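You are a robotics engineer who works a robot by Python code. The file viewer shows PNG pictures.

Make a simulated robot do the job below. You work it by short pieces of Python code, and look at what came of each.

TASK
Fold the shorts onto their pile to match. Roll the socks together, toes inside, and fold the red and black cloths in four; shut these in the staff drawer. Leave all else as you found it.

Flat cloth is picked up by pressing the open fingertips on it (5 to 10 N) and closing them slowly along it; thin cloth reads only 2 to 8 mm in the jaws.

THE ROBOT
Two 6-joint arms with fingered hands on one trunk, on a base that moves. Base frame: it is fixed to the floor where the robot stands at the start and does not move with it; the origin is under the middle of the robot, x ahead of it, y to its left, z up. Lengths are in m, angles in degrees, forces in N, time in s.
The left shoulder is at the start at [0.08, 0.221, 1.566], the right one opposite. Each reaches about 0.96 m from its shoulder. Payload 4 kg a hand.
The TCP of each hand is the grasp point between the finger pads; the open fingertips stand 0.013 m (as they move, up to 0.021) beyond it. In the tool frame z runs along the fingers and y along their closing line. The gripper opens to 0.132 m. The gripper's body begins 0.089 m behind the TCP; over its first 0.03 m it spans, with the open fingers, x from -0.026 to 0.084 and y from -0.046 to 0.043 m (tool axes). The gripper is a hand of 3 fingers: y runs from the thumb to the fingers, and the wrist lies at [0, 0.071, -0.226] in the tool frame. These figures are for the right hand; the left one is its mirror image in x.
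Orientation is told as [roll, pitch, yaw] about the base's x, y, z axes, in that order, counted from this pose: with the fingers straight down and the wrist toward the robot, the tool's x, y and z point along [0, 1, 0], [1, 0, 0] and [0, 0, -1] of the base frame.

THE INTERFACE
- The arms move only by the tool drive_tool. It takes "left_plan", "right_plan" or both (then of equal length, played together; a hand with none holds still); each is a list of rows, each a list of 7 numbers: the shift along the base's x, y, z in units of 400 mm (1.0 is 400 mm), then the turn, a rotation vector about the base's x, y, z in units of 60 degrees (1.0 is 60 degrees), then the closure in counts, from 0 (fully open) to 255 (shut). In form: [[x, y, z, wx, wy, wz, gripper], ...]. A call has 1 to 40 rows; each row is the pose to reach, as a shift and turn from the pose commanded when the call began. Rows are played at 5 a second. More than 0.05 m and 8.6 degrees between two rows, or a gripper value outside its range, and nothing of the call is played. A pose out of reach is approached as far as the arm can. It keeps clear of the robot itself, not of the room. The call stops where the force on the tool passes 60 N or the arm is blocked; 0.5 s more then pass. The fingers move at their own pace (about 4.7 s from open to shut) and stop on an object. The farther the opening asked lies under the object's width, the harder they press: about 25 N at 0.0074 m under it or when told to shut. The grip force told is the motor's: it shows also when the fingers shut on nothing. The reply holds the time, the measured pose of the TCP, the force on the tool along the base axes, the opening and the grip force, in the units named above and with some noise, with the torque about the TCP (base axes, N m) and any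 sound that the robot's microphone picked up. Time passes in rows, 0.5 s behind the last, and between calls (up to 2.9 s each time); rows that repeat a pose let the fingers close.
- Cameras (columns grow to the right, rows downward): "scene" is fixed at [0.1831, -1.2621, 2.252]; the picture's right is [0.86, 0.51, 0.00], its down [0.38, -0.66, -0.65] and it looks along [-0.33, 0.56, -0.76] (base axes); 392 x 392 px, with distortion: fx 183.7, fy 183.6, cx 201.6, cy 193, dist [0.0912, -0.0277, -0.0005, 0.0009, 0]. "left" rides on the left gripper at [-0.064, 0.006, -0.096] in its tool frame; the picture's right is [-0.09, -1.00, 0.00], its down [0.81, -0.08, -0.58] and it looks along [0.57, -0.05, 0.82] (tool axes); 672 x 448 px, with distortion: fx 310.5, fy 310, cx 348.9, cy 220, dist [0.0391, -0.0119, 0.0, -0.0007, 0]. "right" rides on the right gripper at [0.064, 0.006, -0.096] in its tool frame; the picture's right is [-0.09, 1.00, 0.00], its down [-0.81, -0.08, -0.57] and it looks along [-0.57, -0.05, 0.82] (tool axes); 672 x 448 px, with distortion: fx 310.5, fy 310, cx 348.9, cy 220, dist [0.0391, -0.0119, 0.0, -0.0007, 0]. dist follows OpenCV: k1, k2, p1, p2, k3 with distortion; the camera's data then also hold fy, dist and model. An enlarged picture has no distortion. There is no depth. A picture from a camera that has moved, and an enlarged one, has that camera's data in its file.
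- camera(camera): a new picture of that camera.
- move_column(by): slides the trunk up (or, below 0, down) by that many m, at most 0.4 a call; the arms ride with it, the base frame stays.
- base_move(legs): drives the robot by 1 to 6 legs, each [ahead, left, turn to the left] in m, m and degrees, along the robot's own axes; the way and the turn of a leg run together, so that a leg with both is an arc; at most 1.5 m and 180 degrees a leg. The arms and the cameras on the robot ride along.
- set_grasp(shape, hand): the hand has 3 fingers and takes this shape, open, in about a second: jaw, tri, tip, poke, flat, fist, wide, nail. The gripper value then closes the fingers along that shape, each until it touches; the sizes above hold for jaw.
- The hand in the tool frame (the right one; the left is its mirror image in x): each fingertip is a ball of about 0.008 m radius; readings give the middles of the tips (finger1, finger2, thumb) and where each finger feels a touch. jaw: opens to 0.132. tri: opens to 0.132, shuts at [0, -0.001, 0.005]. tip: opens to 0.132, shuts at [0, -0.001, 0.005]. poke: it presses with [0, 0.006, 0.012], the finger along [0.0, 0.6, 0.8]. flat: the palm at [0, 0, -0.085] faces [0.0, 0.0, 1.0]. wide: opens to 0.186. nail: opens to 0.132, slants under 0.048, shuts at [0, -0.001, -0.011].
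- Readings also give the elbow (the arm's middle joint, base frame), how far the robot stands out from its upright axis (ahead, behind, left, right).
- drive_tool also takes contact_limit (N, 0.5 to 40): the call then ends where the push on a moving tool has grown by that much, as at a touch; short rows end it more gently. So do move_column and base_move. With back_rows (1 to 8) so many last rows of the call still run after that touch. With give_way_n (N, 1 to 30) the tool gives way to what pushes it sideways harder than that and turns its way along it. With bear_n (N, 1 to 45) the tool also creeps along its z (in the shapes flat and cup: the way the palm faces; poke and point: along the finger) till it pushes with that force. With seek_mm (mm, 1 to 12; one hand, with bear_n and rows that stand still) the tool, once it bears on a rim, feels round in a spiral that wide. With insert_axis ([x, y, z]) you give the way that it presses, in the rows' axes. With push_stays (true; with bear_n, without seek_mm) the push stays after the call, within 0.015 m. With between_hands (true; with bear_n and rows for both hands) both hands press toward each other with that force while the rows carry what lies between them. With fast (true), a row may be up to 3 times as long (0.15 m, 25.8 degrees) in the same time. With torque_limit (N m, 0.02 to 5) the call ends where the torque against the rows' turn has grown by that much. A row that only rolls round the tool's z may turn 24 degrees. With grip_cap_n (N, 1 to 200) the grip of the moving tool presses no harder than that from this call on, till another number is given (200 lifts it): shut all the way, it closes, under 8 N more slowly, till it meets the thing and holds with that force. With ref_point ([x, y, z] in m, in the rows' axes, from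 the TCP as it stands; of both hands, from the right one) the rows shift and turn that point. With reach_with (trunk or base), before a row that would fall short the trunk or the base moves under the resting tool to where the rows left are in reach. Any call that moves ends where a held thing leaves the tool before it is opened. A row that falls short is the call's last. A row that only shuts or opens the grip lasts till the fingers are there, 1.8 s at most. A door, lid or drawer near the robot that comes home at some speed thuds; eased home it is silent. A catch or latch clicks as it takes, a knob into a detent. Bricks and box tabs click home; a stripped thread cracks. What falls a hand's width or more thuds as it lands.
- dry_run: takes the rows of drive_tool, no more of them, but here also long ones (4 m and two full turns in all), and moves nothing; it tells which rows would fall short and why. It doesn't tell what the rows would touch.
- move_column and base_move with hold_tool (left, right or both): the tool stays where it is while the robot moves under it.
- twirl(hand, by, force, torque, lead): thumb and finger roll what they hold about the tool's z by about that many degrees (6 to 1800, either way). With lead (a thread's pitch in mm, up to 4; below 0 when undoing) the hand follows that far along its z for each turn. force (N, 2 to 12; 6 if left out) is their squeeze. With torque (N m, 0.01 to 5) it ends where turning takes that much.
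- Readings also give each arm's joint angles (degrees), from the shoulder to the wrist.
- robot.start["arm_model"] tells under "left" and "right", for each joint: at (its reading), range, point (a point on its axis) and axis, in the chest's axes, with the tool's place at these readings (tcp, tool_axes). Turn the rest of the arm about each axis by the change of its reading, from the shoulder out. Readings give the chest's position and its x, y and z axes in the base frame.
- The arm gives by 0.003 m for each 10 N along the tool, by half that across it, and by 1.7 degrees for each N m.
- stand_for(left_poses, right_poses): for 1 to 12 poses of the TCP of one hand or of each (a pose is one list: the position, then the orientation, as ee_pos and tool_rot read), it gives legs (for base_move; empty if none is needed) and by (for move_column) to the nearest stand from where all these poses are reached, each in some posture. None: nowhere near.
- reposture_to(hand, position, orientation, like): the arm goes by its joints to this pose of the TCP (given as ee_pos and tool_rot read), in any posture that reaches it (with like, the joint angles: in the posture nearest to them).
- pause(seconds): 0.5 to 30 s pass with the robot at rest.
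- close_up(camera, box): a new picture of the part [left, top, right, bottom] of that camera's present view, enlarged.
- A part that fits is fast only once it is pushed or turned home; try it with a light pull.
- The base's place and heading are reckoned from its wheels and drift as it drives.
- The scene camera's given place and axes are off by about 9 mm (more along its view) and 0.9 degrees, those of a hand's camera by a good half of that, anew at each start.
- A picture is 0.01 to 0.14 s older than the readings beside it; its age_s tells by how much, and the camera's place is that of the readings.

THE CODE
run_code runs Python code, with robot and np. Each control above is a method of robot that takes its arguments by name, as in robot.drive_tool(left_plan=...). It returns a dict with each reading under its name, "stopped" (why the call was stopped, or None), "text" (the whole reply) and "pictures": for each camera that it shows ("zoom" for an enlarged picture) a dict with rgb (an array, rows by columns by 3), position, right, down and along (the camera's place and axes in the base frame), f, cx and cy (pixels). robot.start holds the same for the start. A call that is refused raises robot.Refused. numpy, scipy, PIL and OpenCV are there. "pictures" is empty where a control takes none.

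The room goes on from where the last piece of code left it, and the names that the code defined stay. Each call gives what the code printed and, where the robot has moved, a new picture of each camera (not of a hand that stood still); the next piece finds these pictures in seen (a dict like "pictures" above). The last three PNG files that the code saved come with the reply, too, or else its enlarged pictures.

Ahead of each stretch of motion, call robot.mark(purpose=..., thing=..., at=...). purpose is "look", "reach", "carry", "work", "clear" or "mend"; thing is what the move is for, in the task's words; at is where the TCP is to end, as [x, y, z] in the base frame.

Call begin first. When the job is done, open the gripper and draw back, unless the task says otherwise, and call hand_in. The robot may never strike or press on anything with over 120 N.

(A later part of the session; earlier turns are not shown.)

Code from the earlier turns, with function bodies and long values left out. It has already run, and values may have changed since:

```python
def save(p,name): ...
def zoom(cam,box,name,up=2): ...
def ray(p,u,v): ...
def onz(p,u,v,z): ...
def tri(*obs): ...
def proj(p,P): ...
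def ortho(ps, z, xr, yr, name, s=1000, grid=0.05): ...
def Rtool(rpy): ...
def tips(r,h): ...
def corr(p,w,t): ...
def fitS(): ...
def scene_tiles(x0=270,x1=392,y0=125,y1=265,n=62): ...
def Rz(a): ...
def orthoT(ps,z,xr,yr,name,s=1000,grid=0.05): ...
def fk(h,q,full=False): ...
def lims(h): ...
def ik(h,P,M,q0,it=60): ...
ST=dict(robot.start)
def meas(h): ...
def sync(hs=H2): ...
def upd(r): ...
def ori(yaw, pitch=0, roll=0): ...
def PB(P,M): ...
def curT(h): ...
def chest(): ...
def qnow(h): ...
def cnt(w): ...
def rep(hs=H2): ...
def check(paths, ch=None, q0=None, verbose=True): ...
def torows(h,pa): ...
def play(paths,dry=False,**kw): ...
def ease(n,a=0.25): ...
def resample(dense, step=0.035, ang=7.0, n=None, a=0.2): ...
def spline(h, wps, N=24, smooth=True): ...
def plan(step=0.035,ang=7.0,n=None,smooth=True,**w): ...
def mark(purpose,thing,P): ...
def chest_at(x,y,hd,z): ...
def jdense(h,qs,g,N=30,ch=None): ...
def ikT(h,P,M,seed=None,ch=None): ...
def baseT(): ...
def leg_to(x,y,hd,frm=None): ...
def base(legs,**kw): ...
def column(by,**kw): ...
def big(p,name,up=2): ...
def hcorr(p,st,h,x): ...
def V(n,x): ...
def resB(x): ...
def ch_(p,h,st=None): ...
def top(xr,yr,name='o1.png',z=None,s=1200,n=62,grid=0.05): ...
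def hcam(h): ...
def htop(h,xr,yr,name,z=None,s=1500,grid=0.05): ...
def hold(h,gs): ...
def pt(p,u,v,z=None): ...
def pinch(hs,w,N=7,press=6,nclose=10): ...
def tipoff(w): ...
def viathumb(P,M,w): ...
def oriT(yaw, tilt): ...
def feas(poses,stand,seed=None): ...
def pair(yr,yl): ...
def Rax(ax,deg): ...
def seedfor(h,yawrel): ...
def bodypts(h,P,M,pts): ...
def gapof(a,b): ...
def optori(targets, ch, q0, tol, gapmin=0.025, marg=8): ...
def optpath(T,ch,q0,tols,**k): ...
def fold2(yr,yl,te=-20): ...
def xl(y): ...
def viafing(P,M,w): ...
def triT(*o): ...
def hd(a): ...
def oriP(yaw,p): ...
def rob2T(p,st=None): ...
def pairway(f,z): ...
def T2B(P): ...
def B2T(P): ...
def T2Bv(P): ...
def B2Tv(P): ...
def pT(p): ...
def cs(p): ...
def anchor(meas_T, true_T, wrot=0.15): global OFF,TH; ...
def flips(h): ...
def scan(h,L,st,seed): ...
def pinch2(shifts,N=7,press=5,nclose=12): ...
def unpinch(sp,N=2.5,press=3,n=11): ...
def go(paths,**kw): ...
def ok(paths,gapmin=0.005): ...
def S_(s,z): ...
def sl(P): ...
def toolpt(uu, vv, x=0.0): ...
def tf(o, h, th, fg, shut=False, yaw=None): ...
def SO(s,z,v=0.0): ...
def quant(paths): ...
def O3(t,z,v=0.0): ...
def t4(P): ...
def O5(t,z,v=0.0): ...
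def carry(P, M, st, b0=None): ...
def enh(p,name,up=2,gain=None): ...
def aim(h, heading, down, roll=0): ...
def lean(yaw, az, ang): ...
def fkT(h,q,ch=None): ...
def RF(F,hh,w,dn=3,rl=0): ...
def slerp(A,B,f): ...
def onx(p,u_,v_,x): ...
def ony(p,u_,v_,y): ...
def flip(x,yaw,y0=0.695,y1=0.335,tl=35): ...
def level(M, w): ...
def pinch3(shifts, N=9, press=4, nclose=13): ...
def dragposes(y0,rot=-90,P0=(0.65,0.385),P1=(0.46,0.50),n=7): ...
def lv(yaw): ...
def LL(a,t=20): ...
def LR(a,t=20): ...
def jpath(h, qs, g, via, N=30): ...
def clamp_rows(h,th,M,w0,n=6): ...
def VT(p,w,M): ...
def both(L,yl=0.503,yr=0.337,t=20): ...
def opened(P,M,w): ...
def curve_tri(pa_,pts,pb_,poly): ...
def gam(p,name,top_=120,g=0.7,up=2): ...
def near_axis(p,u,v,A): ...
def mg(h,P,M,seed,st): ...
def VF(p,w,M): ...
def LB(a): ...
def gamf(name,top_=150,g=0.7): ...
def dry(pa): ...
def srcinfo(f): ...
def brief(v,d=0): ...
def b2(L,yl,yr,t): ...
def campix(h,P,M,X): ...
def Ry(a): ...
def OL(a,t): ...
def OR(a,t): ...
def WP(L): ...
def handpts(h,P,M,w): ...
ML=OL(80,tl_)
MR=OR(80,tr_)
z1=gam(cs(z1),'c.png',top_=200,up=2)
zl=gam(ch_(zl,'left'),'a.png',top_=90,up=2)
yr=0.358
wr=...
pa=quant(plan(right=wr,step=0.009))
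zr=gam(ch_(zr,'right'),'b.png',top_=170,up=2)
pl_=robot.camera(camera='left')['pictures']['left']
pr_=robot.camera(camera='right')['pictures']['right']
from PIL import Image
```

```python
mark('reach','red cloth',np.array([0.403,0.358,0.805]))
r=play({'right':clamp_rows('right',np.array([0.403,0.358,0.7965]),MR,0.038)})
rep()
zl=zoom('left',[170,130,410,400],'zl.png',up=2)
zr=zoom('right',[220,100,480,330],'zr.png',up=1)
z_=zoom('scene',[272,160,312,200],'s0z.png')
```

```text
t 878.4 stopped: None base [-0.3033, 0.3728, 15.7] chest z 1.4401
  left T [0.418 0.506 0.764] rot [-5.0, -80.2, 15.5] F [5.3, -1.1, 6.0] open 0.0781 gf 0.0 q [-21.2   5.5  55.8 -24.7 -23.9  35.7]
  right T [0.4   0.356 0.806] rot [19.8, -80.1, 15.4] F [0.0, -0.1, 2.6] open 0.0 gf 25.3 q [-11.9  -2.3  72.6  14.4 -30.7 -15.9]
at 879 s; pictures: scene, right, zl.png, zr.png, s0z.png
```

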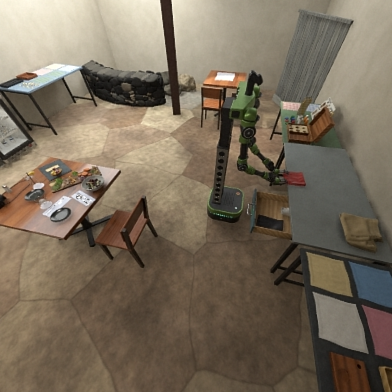

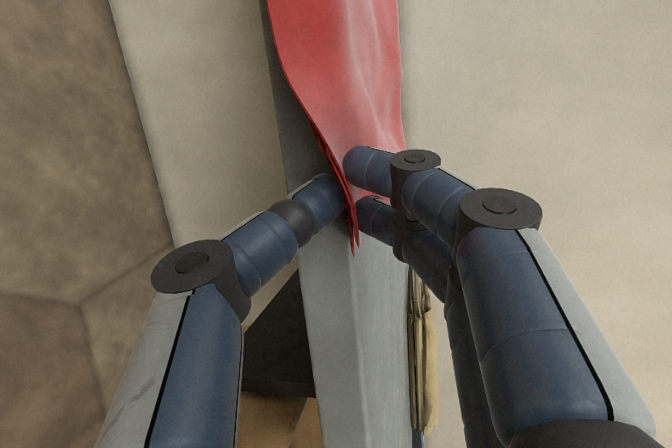

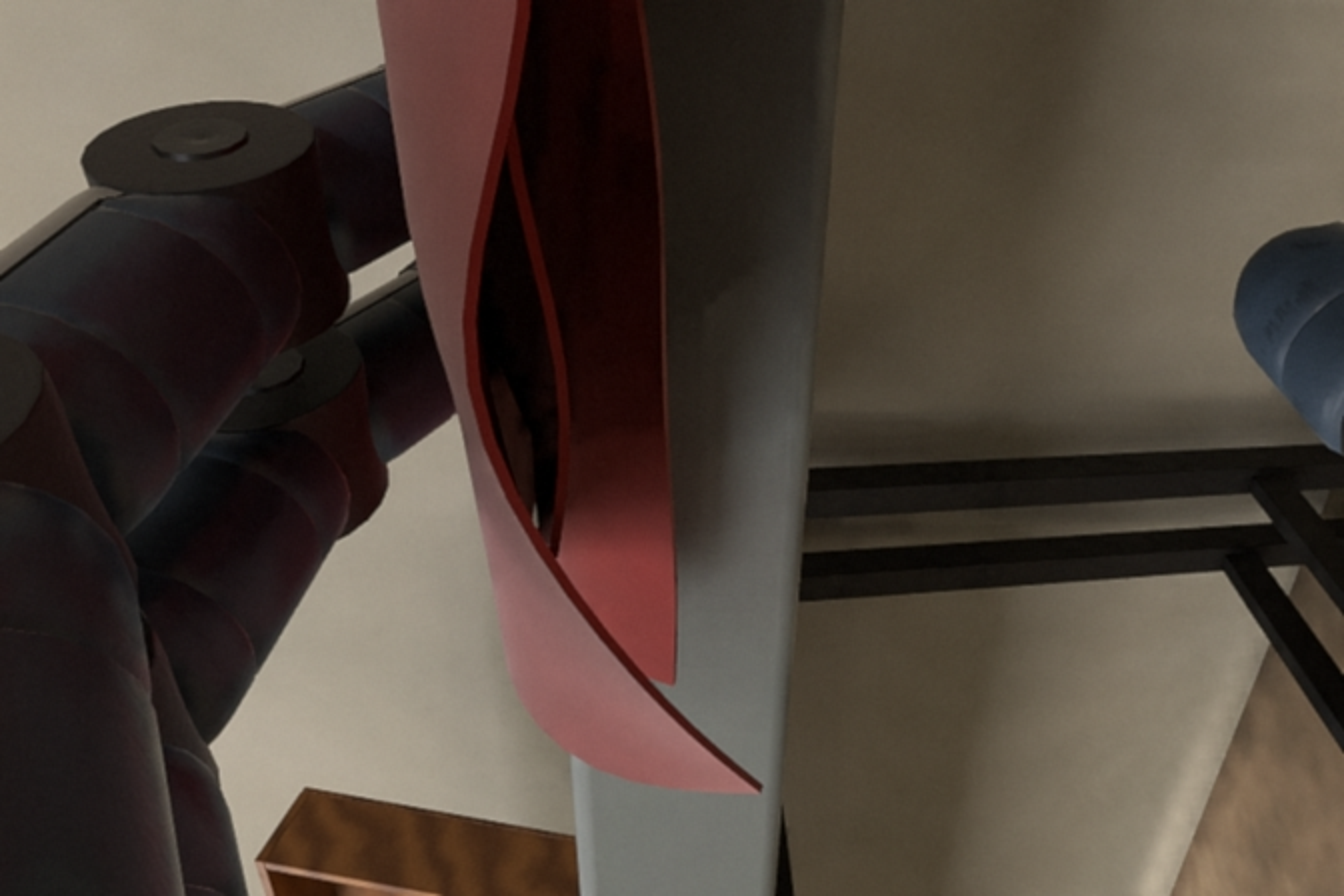

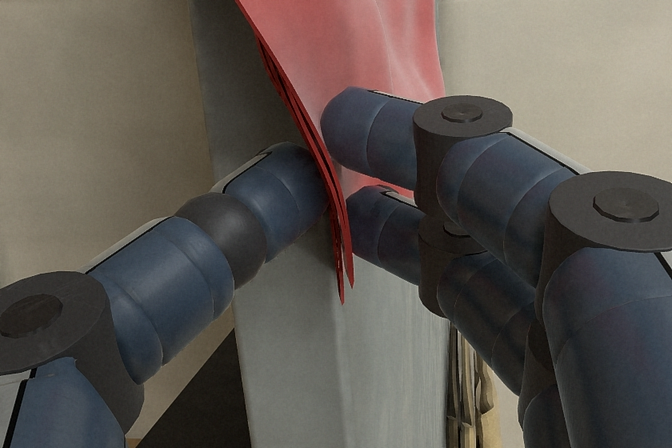

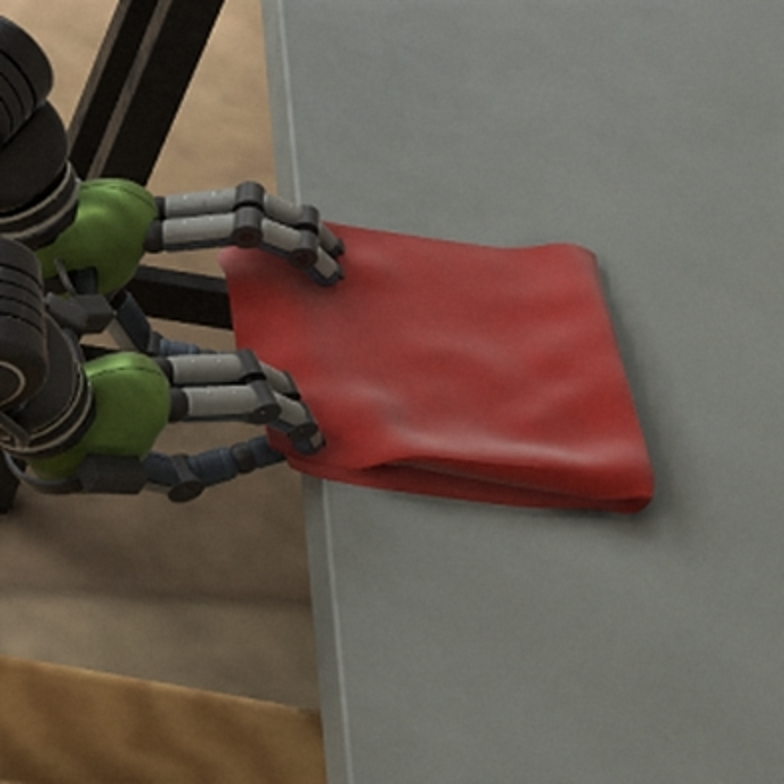

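```python
pa=plan(left=[VT((0.408,0.505,0.738),0.072,ML),VT((0.388,0.504,0.765),0.055,ML),VT((0.383,0.503,0.7935),0.038,ML)],step=0.012)
print(len(pa['left']),dry(pa))
for P,M,g in pa['left']: print(B2T(P).round(4),g)
```

```text
8 True
[0.416 0.505 0.768] 107.41548671102946
[0.414 0.505 0.777] 112.84602032896785
[0.409 0.505 0.786] 121.96371098948167
[0.401 0.505 0.792] 132.57820619224418
[0.393 0.504 0.798] 143.12466536775912
[0.388 0.504 0.806] 157.51190407554003
[0.385 0.504 0.816] 172.72441976831232
[0.384 0.503 0.821] 181.5909090909091
at 879 s; pictures: scene
```

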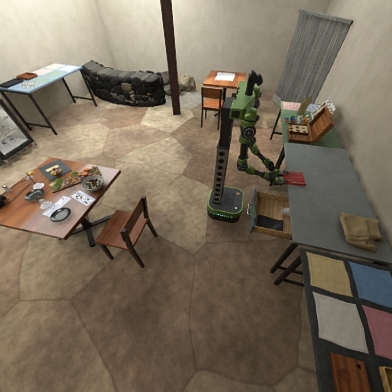

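```python
mark('reach','red cloth',np.array([0.384,0.503,0.821]))
r=go(pa,contact_limit=8)
rep(); print(tips(ST,'left').shape,[B2T(p).round(4) for p in tips(ST,'left')])
zl=zoom('left',[200,100,480,380],'zl.png',up=2)
z_=zoom('scene',[272,160,312,200],'s0z.png')
```

```text
t 882.8 stopped: None base [-0.3032, 0.3728, 15.7] chest z 1.4401
  left T [0.384 0.504 0.821] rot [-4.9, -79.8, 15.5] F [4.9, -0.9, -1.2] open 0.0371 gf 0.0 q [-23.6  -4.7  78.4 -19.  -36.6  30.4]
  right T [0.4   0.357 0.806] rot [19.7, -80.1, 15.5] F [-0.1, 0.3, 2.4] open 0.0 gf 24.7 q [-11.9  -2.4  72.6  14.3 -30.7 -15.9]
(3, 3) [array([0.394, 0.492, 0.848]), array([0.395, 0.515, 0.846]), array([0.382, 0.504, 0.792])]
at 883 s; pictures: scene, left, zl.png, s0z.png
```

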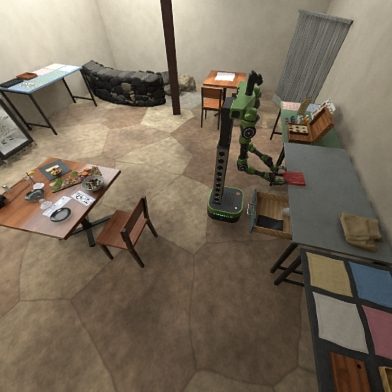

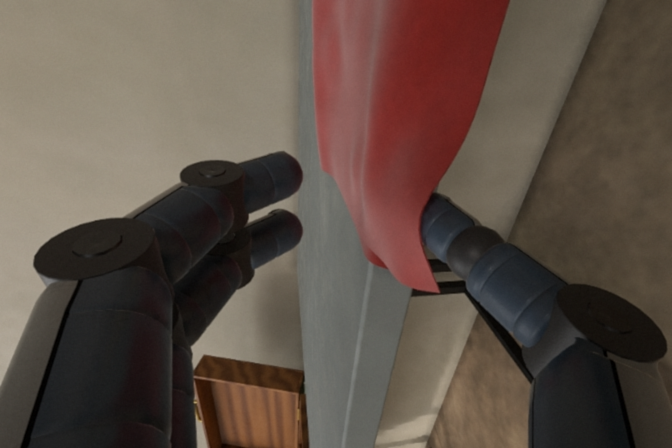

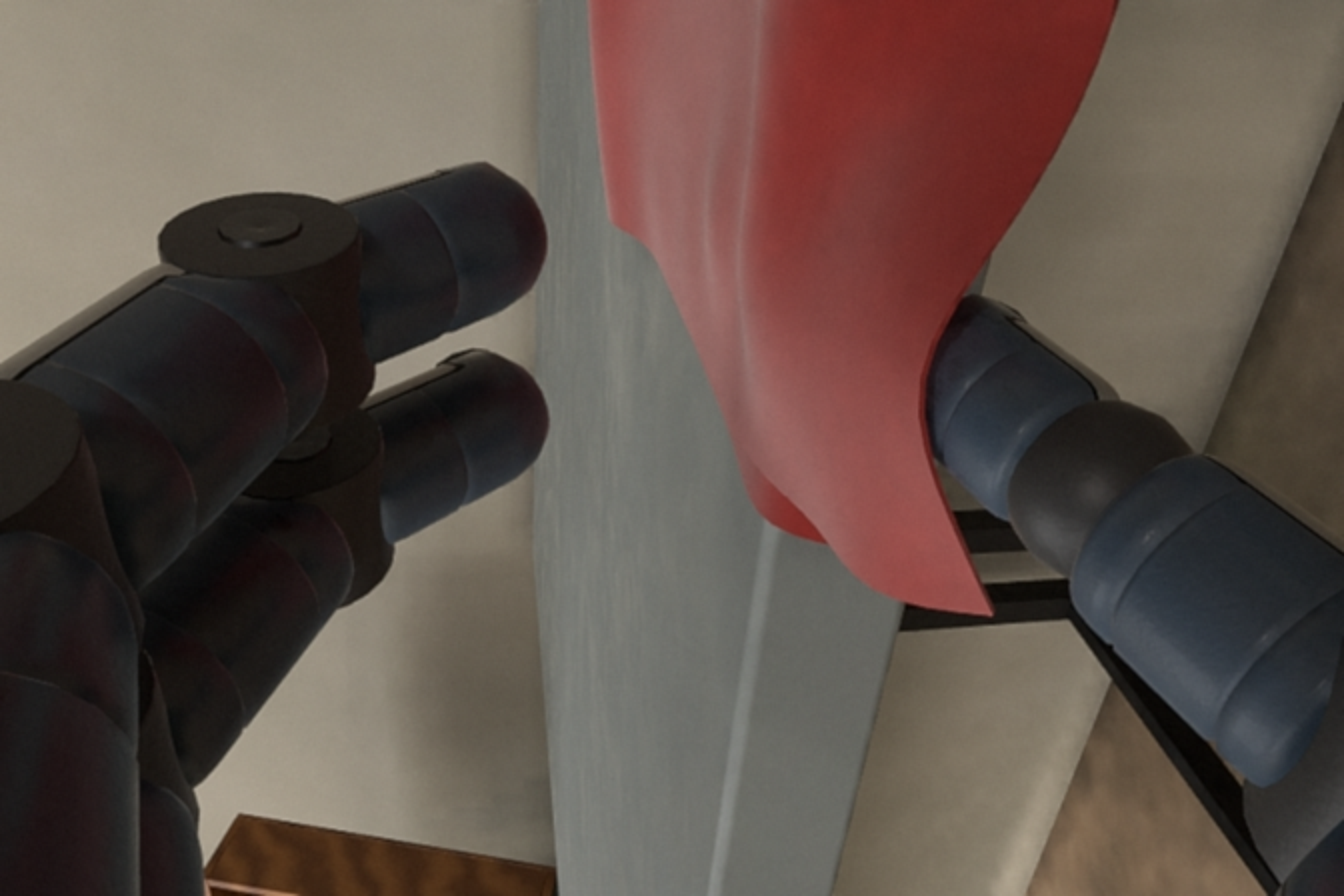

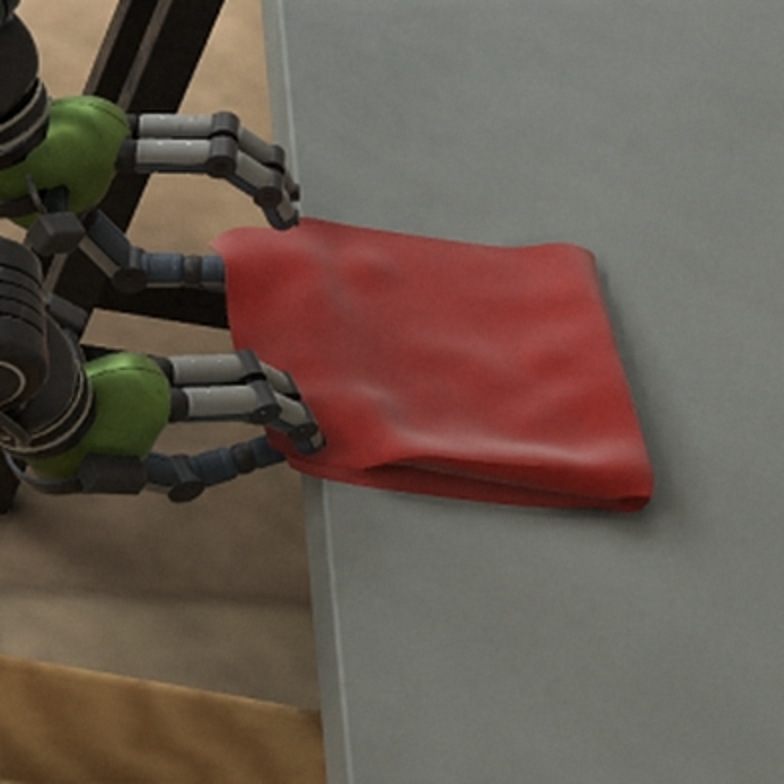

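```python
mark('work','red cloth',np.array([0.385,0.503,0.83]))
r=play({'left':clamp_rows('left',np.array([0.384,0.503,0.799]),ML,0.037)})
rep(['left'])
zl0=zoom('left',[220,100,480,360],'zl0.png',up=1)
pa=plan(left=[VT((0.392,0.507,0.822),0,ML)],step=0.01)
r=go(pa)
rep(['left'])
zl=zoom('left',[220,100,500,380],'zl.png',up=2)
z_=zoom('scene',[272,160,312,200],'s0z.png')
```

```text
t 885.5 stopped: None base [-0.3032, 0.3728, 15.7] chest z 1.4401
  left T [0.382 0.505 0.808] rot [-4.8, -79.8, 15.5] F [5.3, -1.1, -0.1] open 0.0 gf 25.0 q [-23.7  -4.2  75.5 -20.3 -34.4  32. ]
t 886.9 stopped: None base [-0.3032, 0.3728, 15.7] chest z 1.4401
  left T [0.39  0.508 0.831] rot [-5.0, -79.8, 15.5] F [5.8, -3.3, -1.3] open 0.0 gf 25.1 q [-22.6  -4.7  80.2 -17.2 -38.   27.9]
at 887 s; pictures: scene, left, zl0.png, zl.png, s0z.png
```

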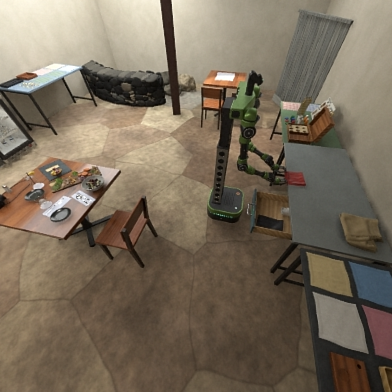

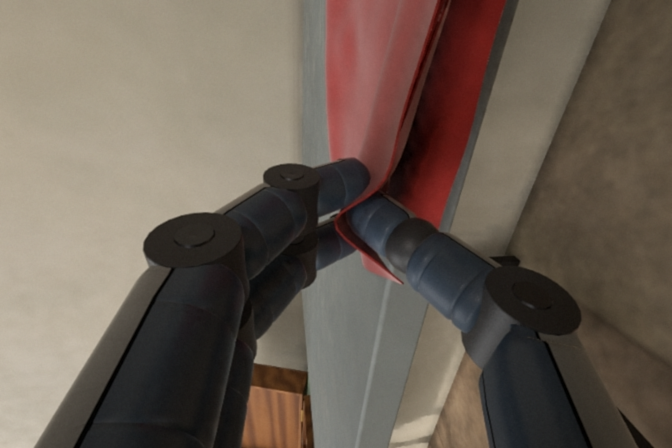

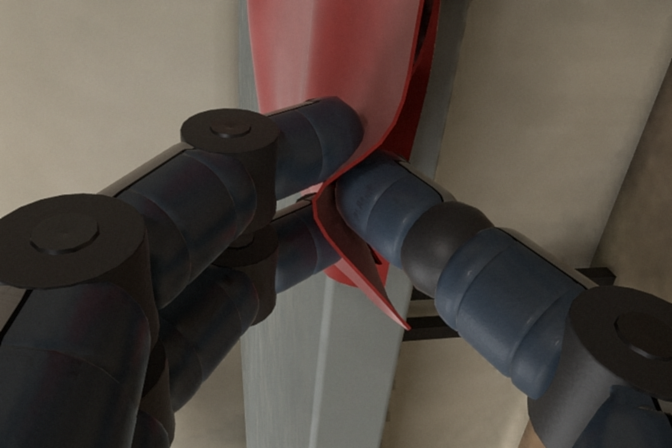

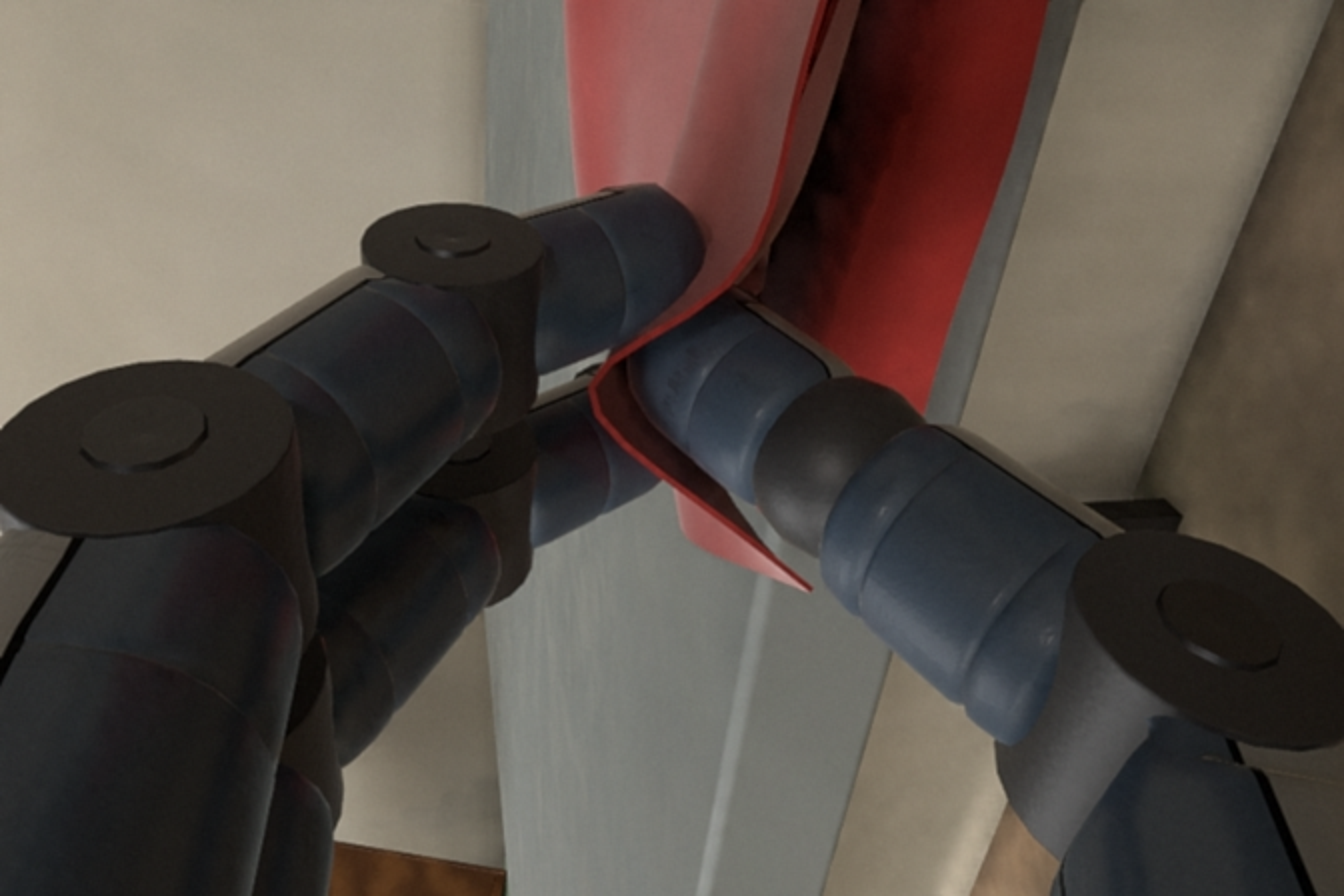

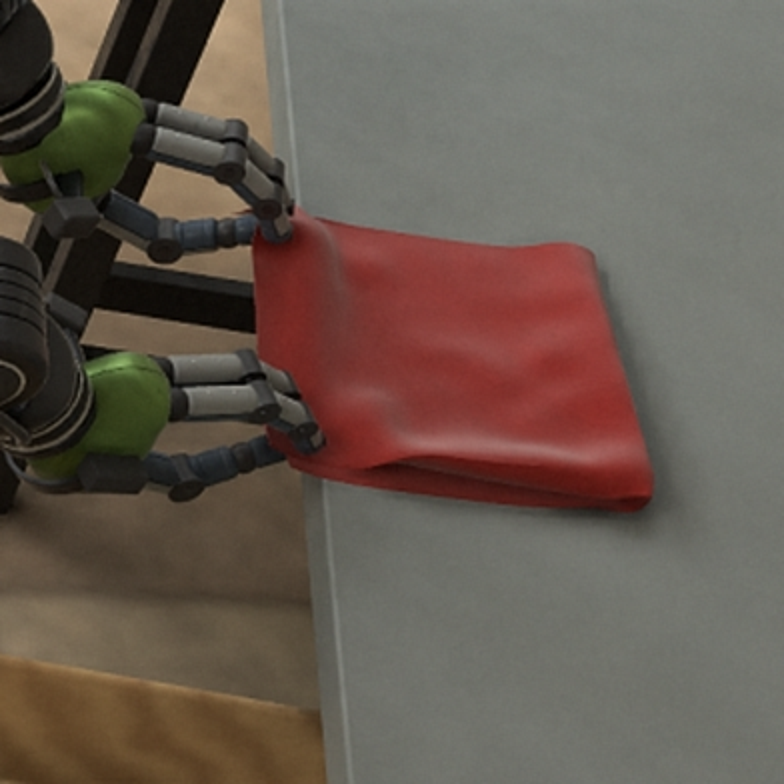

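```python
mark('work','red cloth',np.array([0.412,0.504,0.823]))
pa=plan(left=[VT((0.404,0.504,0.822),0,ML),VT((0.413,0.503,0.815),0,ML)],step=0.008)
print(dry(pa))
r=go(pa,contact_limit=6)
rep(['left'])
zl=zoom('left',[220,100,500,380],'zl.png',up=2)
z_=zoom('scene',[272,160,312,200],'s0z.png')
```

```text
True
t 888.4 stopped: None base [-0.3032, 0.3728, 15.7] chest z 1.4401
  left T [0.41  0.505 0.824] rot [-4.9, -79.9, 15.6] F [5.1, -1.0, -0.2] open 0.0 gf 24.5 q [-21.9  -1.1  75.2 -17.2 -36.4  27.6]
at 888 s; pictures: scene, left, zl.png, s0z.png
```

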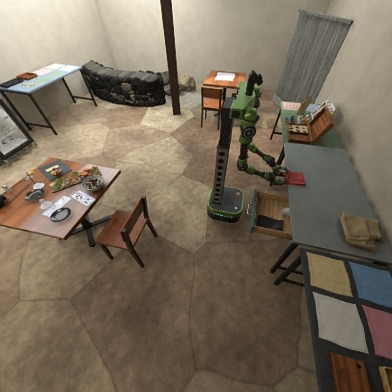

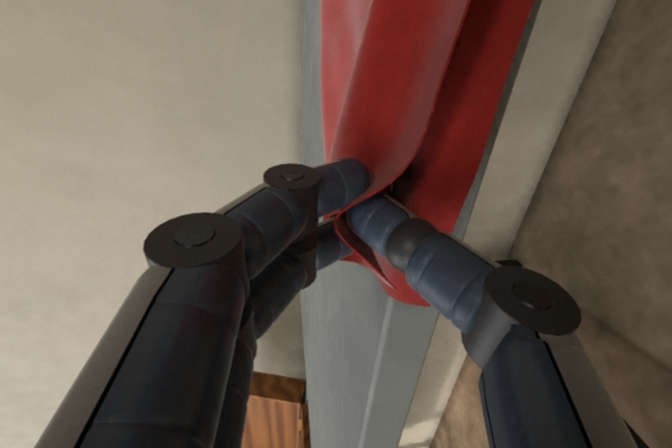

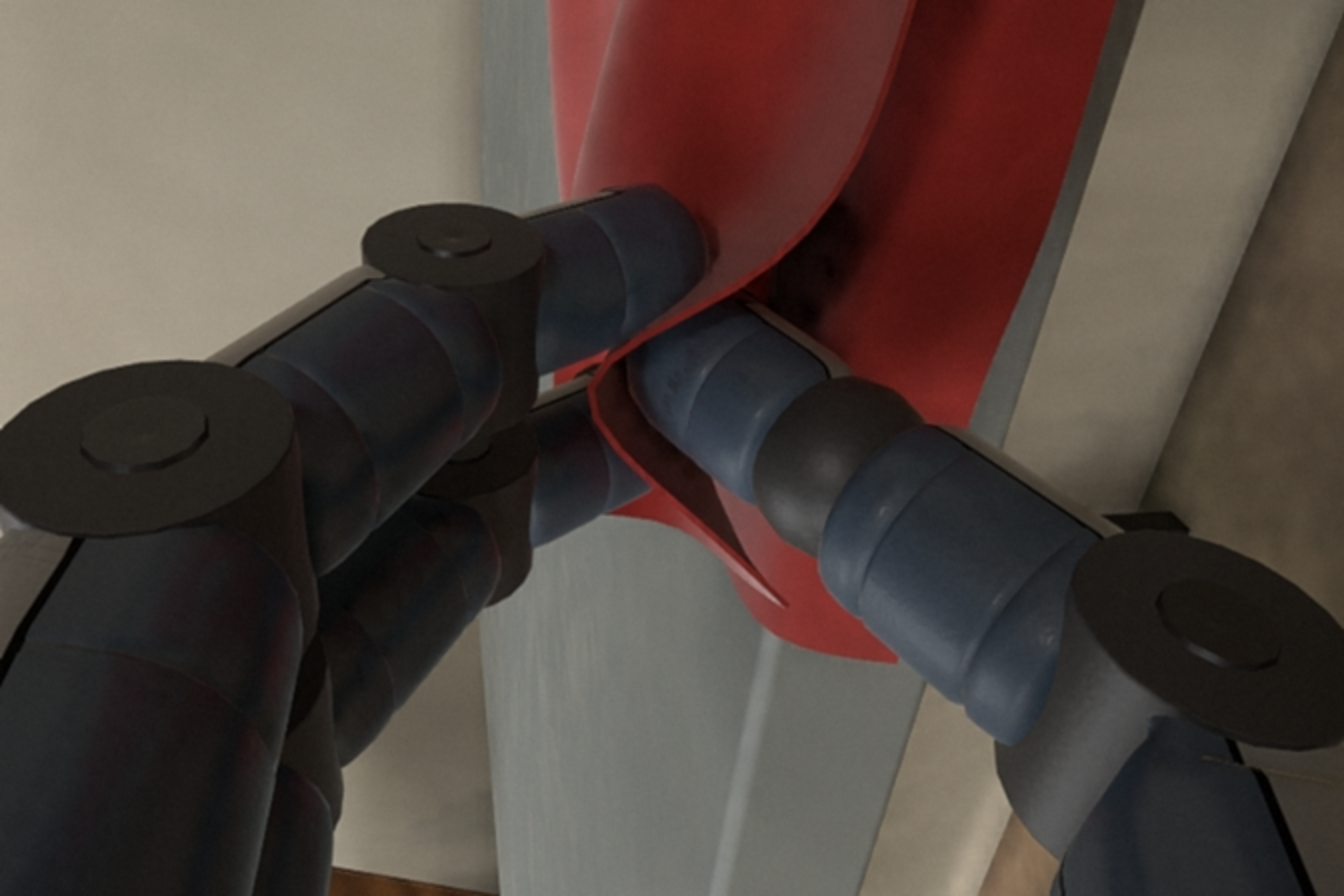

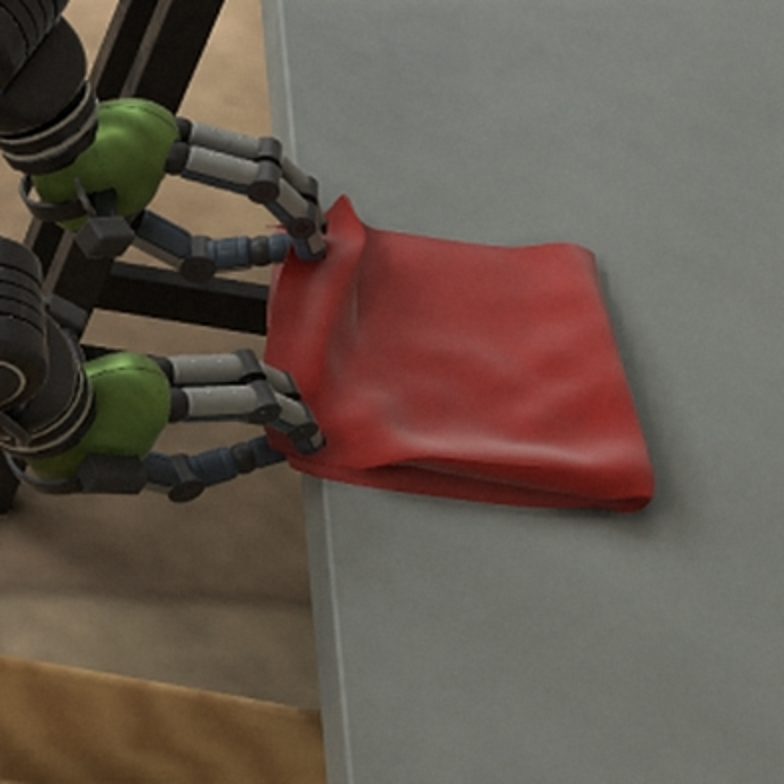

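```python
mark('reach','red cloth',np.array([0.405,0.51,0.79]))
pa0=plan(left=[VT((0.412,0.503,0.814),0.012,ML),VT((0.400,0.504,0.810),0.022,ML),VT((0.378,0.507,0.795),0.034,ML),VT((0.382,0.51,0.762),0.05,ML),VT((0.402,0.512,0.757),0.056,ML)],step=0.009)
print(len(pa0['left']),dry(pa0))
r=go(pa0)
rep(['left'])
zl=zoom('left',[200,100,500,400],'zl.png',up=2)
z_=zoom('scene',[272,160,312,200],'s0z.png')
```

```text
12 True
t 891.3 stopped: None base [-0.3032, 0.3728, 15.7] chest z 1.4401
  left T [0.405 0.514 0.793] rot [-5.0, -79.9, 15.6] F [4.6, -1.2, -0.6] open 0.0553 gf 0.1 q [-20.8  -0.2  68.4 -18.8 -30.6  29.2]
at 891 s; pictures: scene, left, zl.png, s0z.png
```

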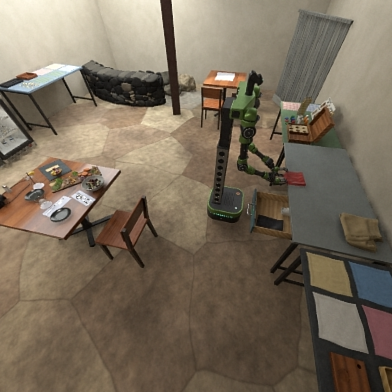

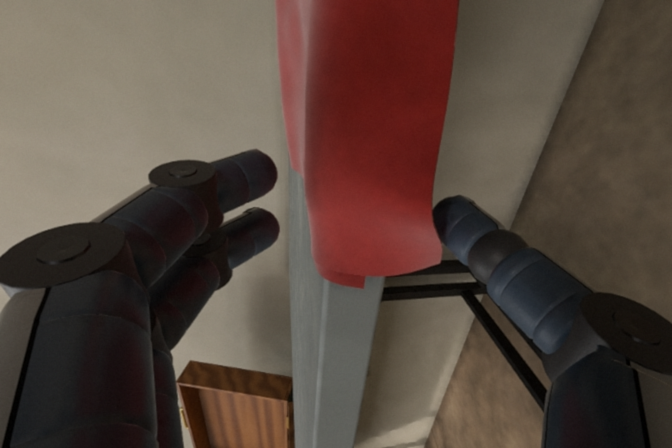

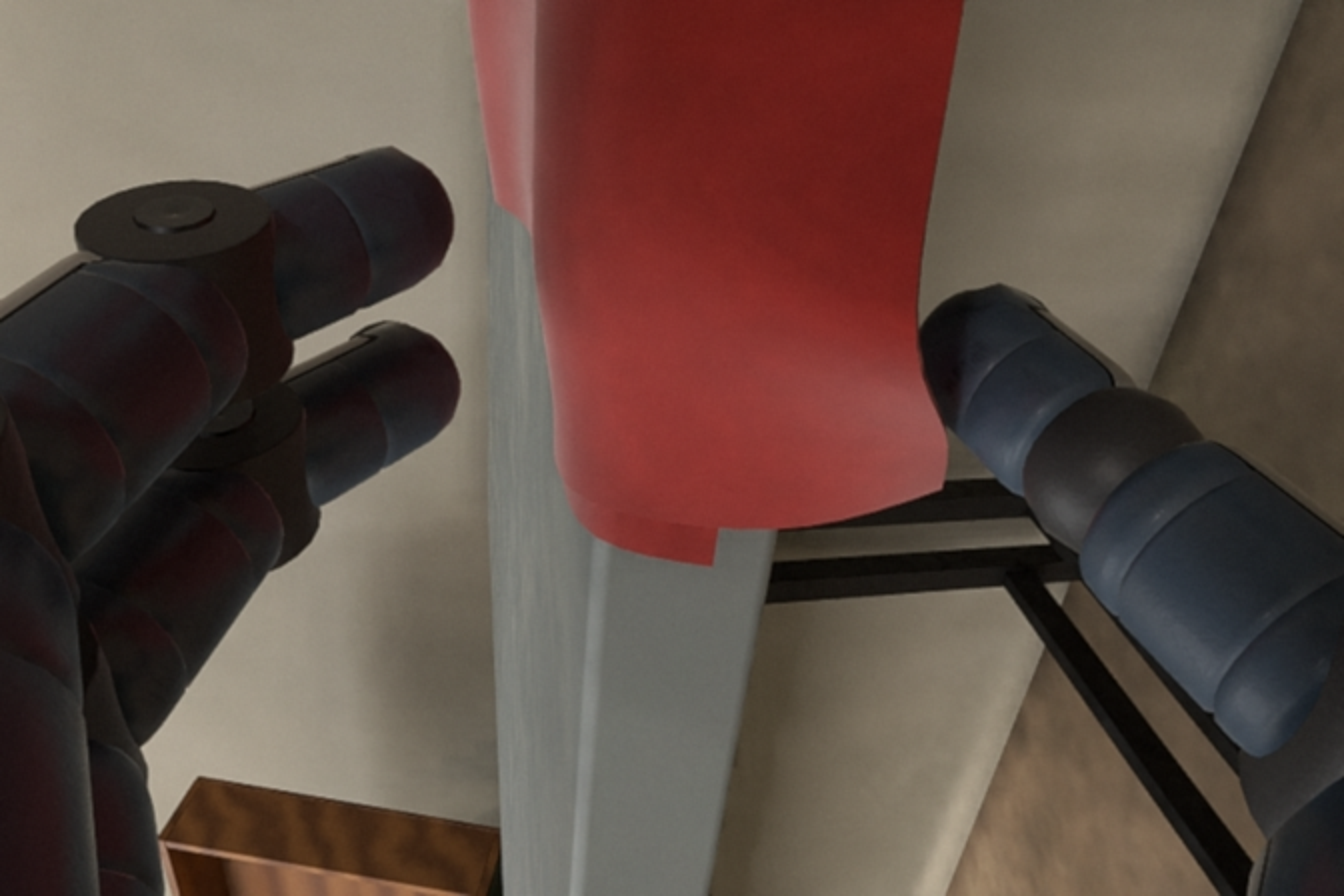

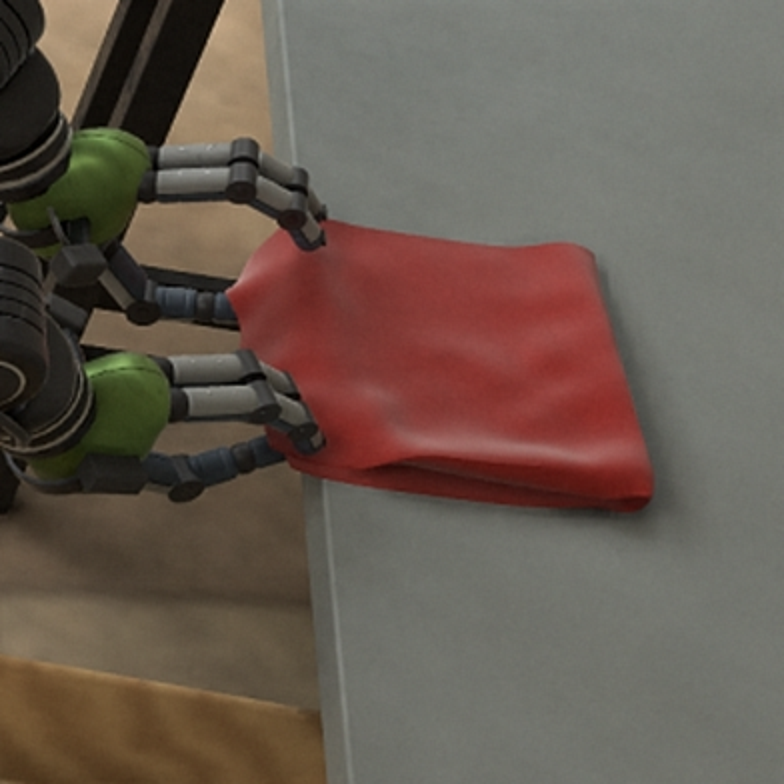

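```python
mark('reach','red cloth',np.array([0.404,0.511,0.822]))
pa0=plan(left=[VT((0.405,0.511,0.772),0.05,ML),VT((0.4045,0.510,0.7945),0.036,ML)],step=0.008)
print(len(pa0['left']),dry(pa0))
r=go(pa0,contact_limit=6)
rep(['left']); print([B2T(p).round(4) for p in tips(ST,'left')])
zl=zoom('left',[200,100,500,400],'zl.png',up=2)
z_=zoom('scene',[272,160,312,200],'s0z.png')
```

```text
5 True
t 893.1 stopped: None base [-0.3032, 0.3728, 15.7] chest z 1.4401
  left T [0.405 0.512 0.821] rot [-4.8, -79.8, 15.5] F [4.4, -0.8, -0.6] open 0.035 gf 0.1 q [-21.1  -2.1  75.6 -16.6 -35.7  26.6]
[array([0.414, 0.499, 0.847]), array([0.416, 0.523, 0.846]), array([0.405, 0.512, 0.794])]
at 893 s; pictures: scene, left, zl.png, s0z.png
```

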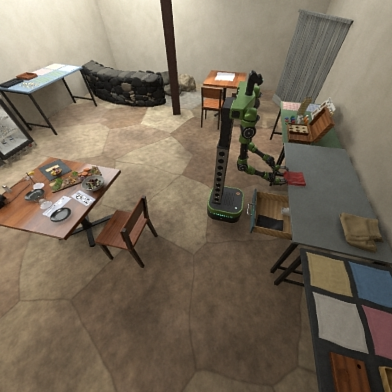

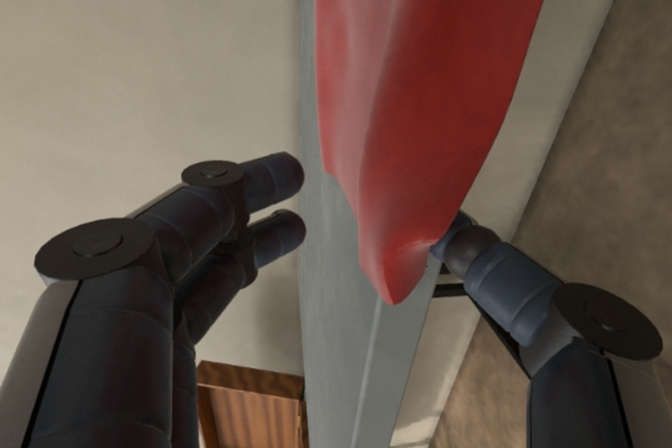

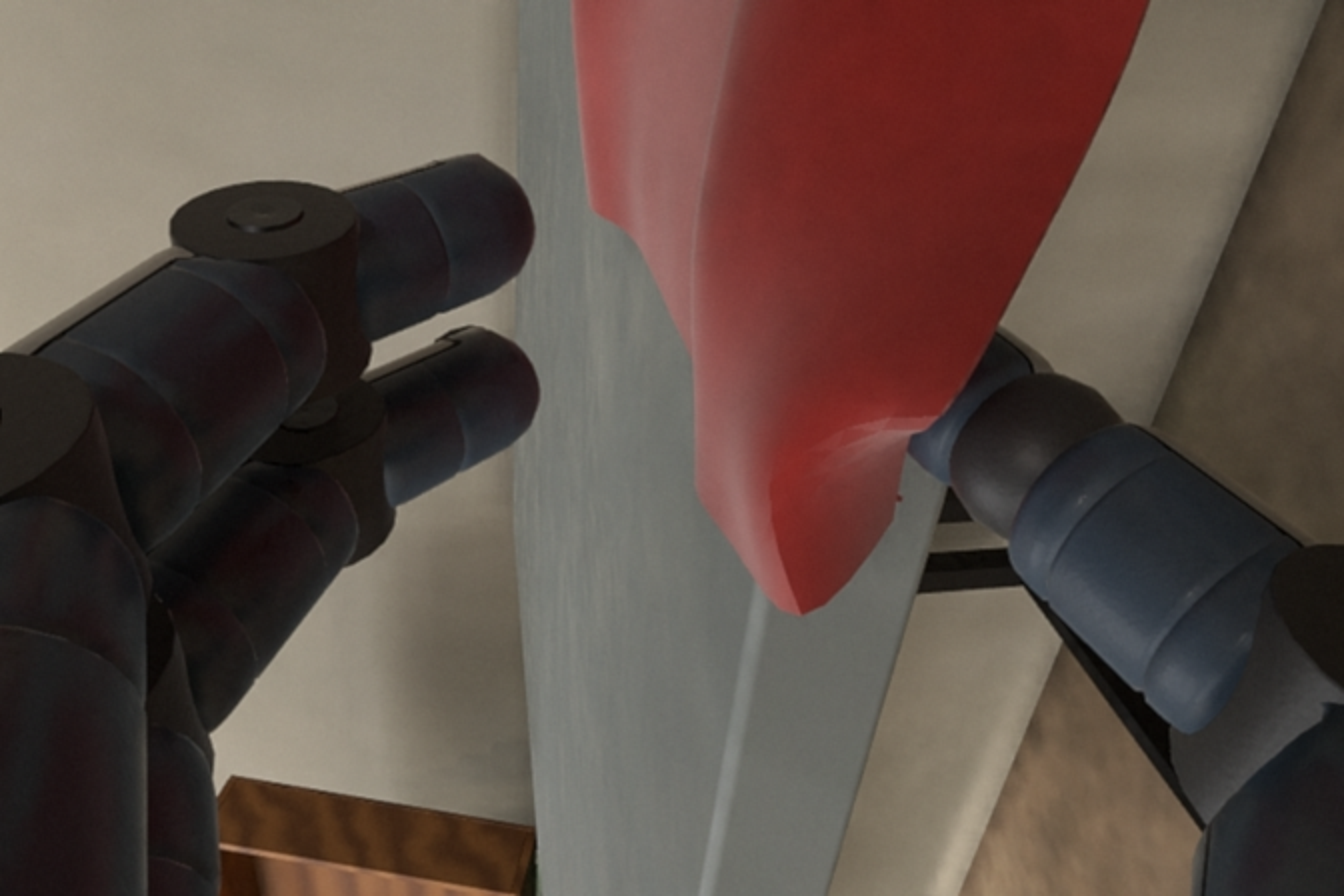

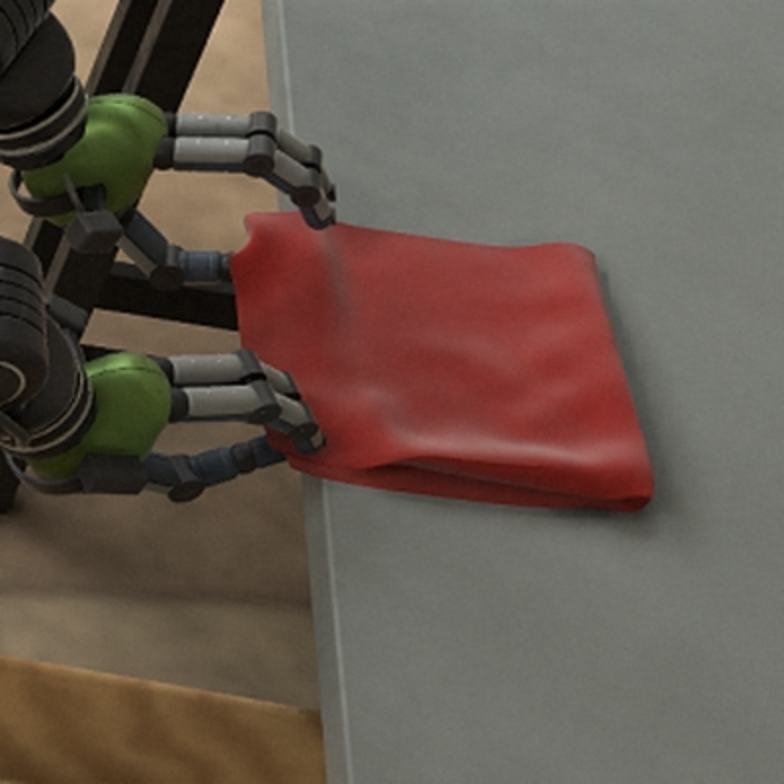

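```python
zl=zoom('left',[350,190,490,320],'zl.png',up=2)
zr=zoom('right',[180,0,420,200],'zr.png',up=2)
z_=zoom('scene',[278,166,294,182],'s0z.png')
```

```text
at 893 s; pictures: zl.png, zr.png, s0z.png
```

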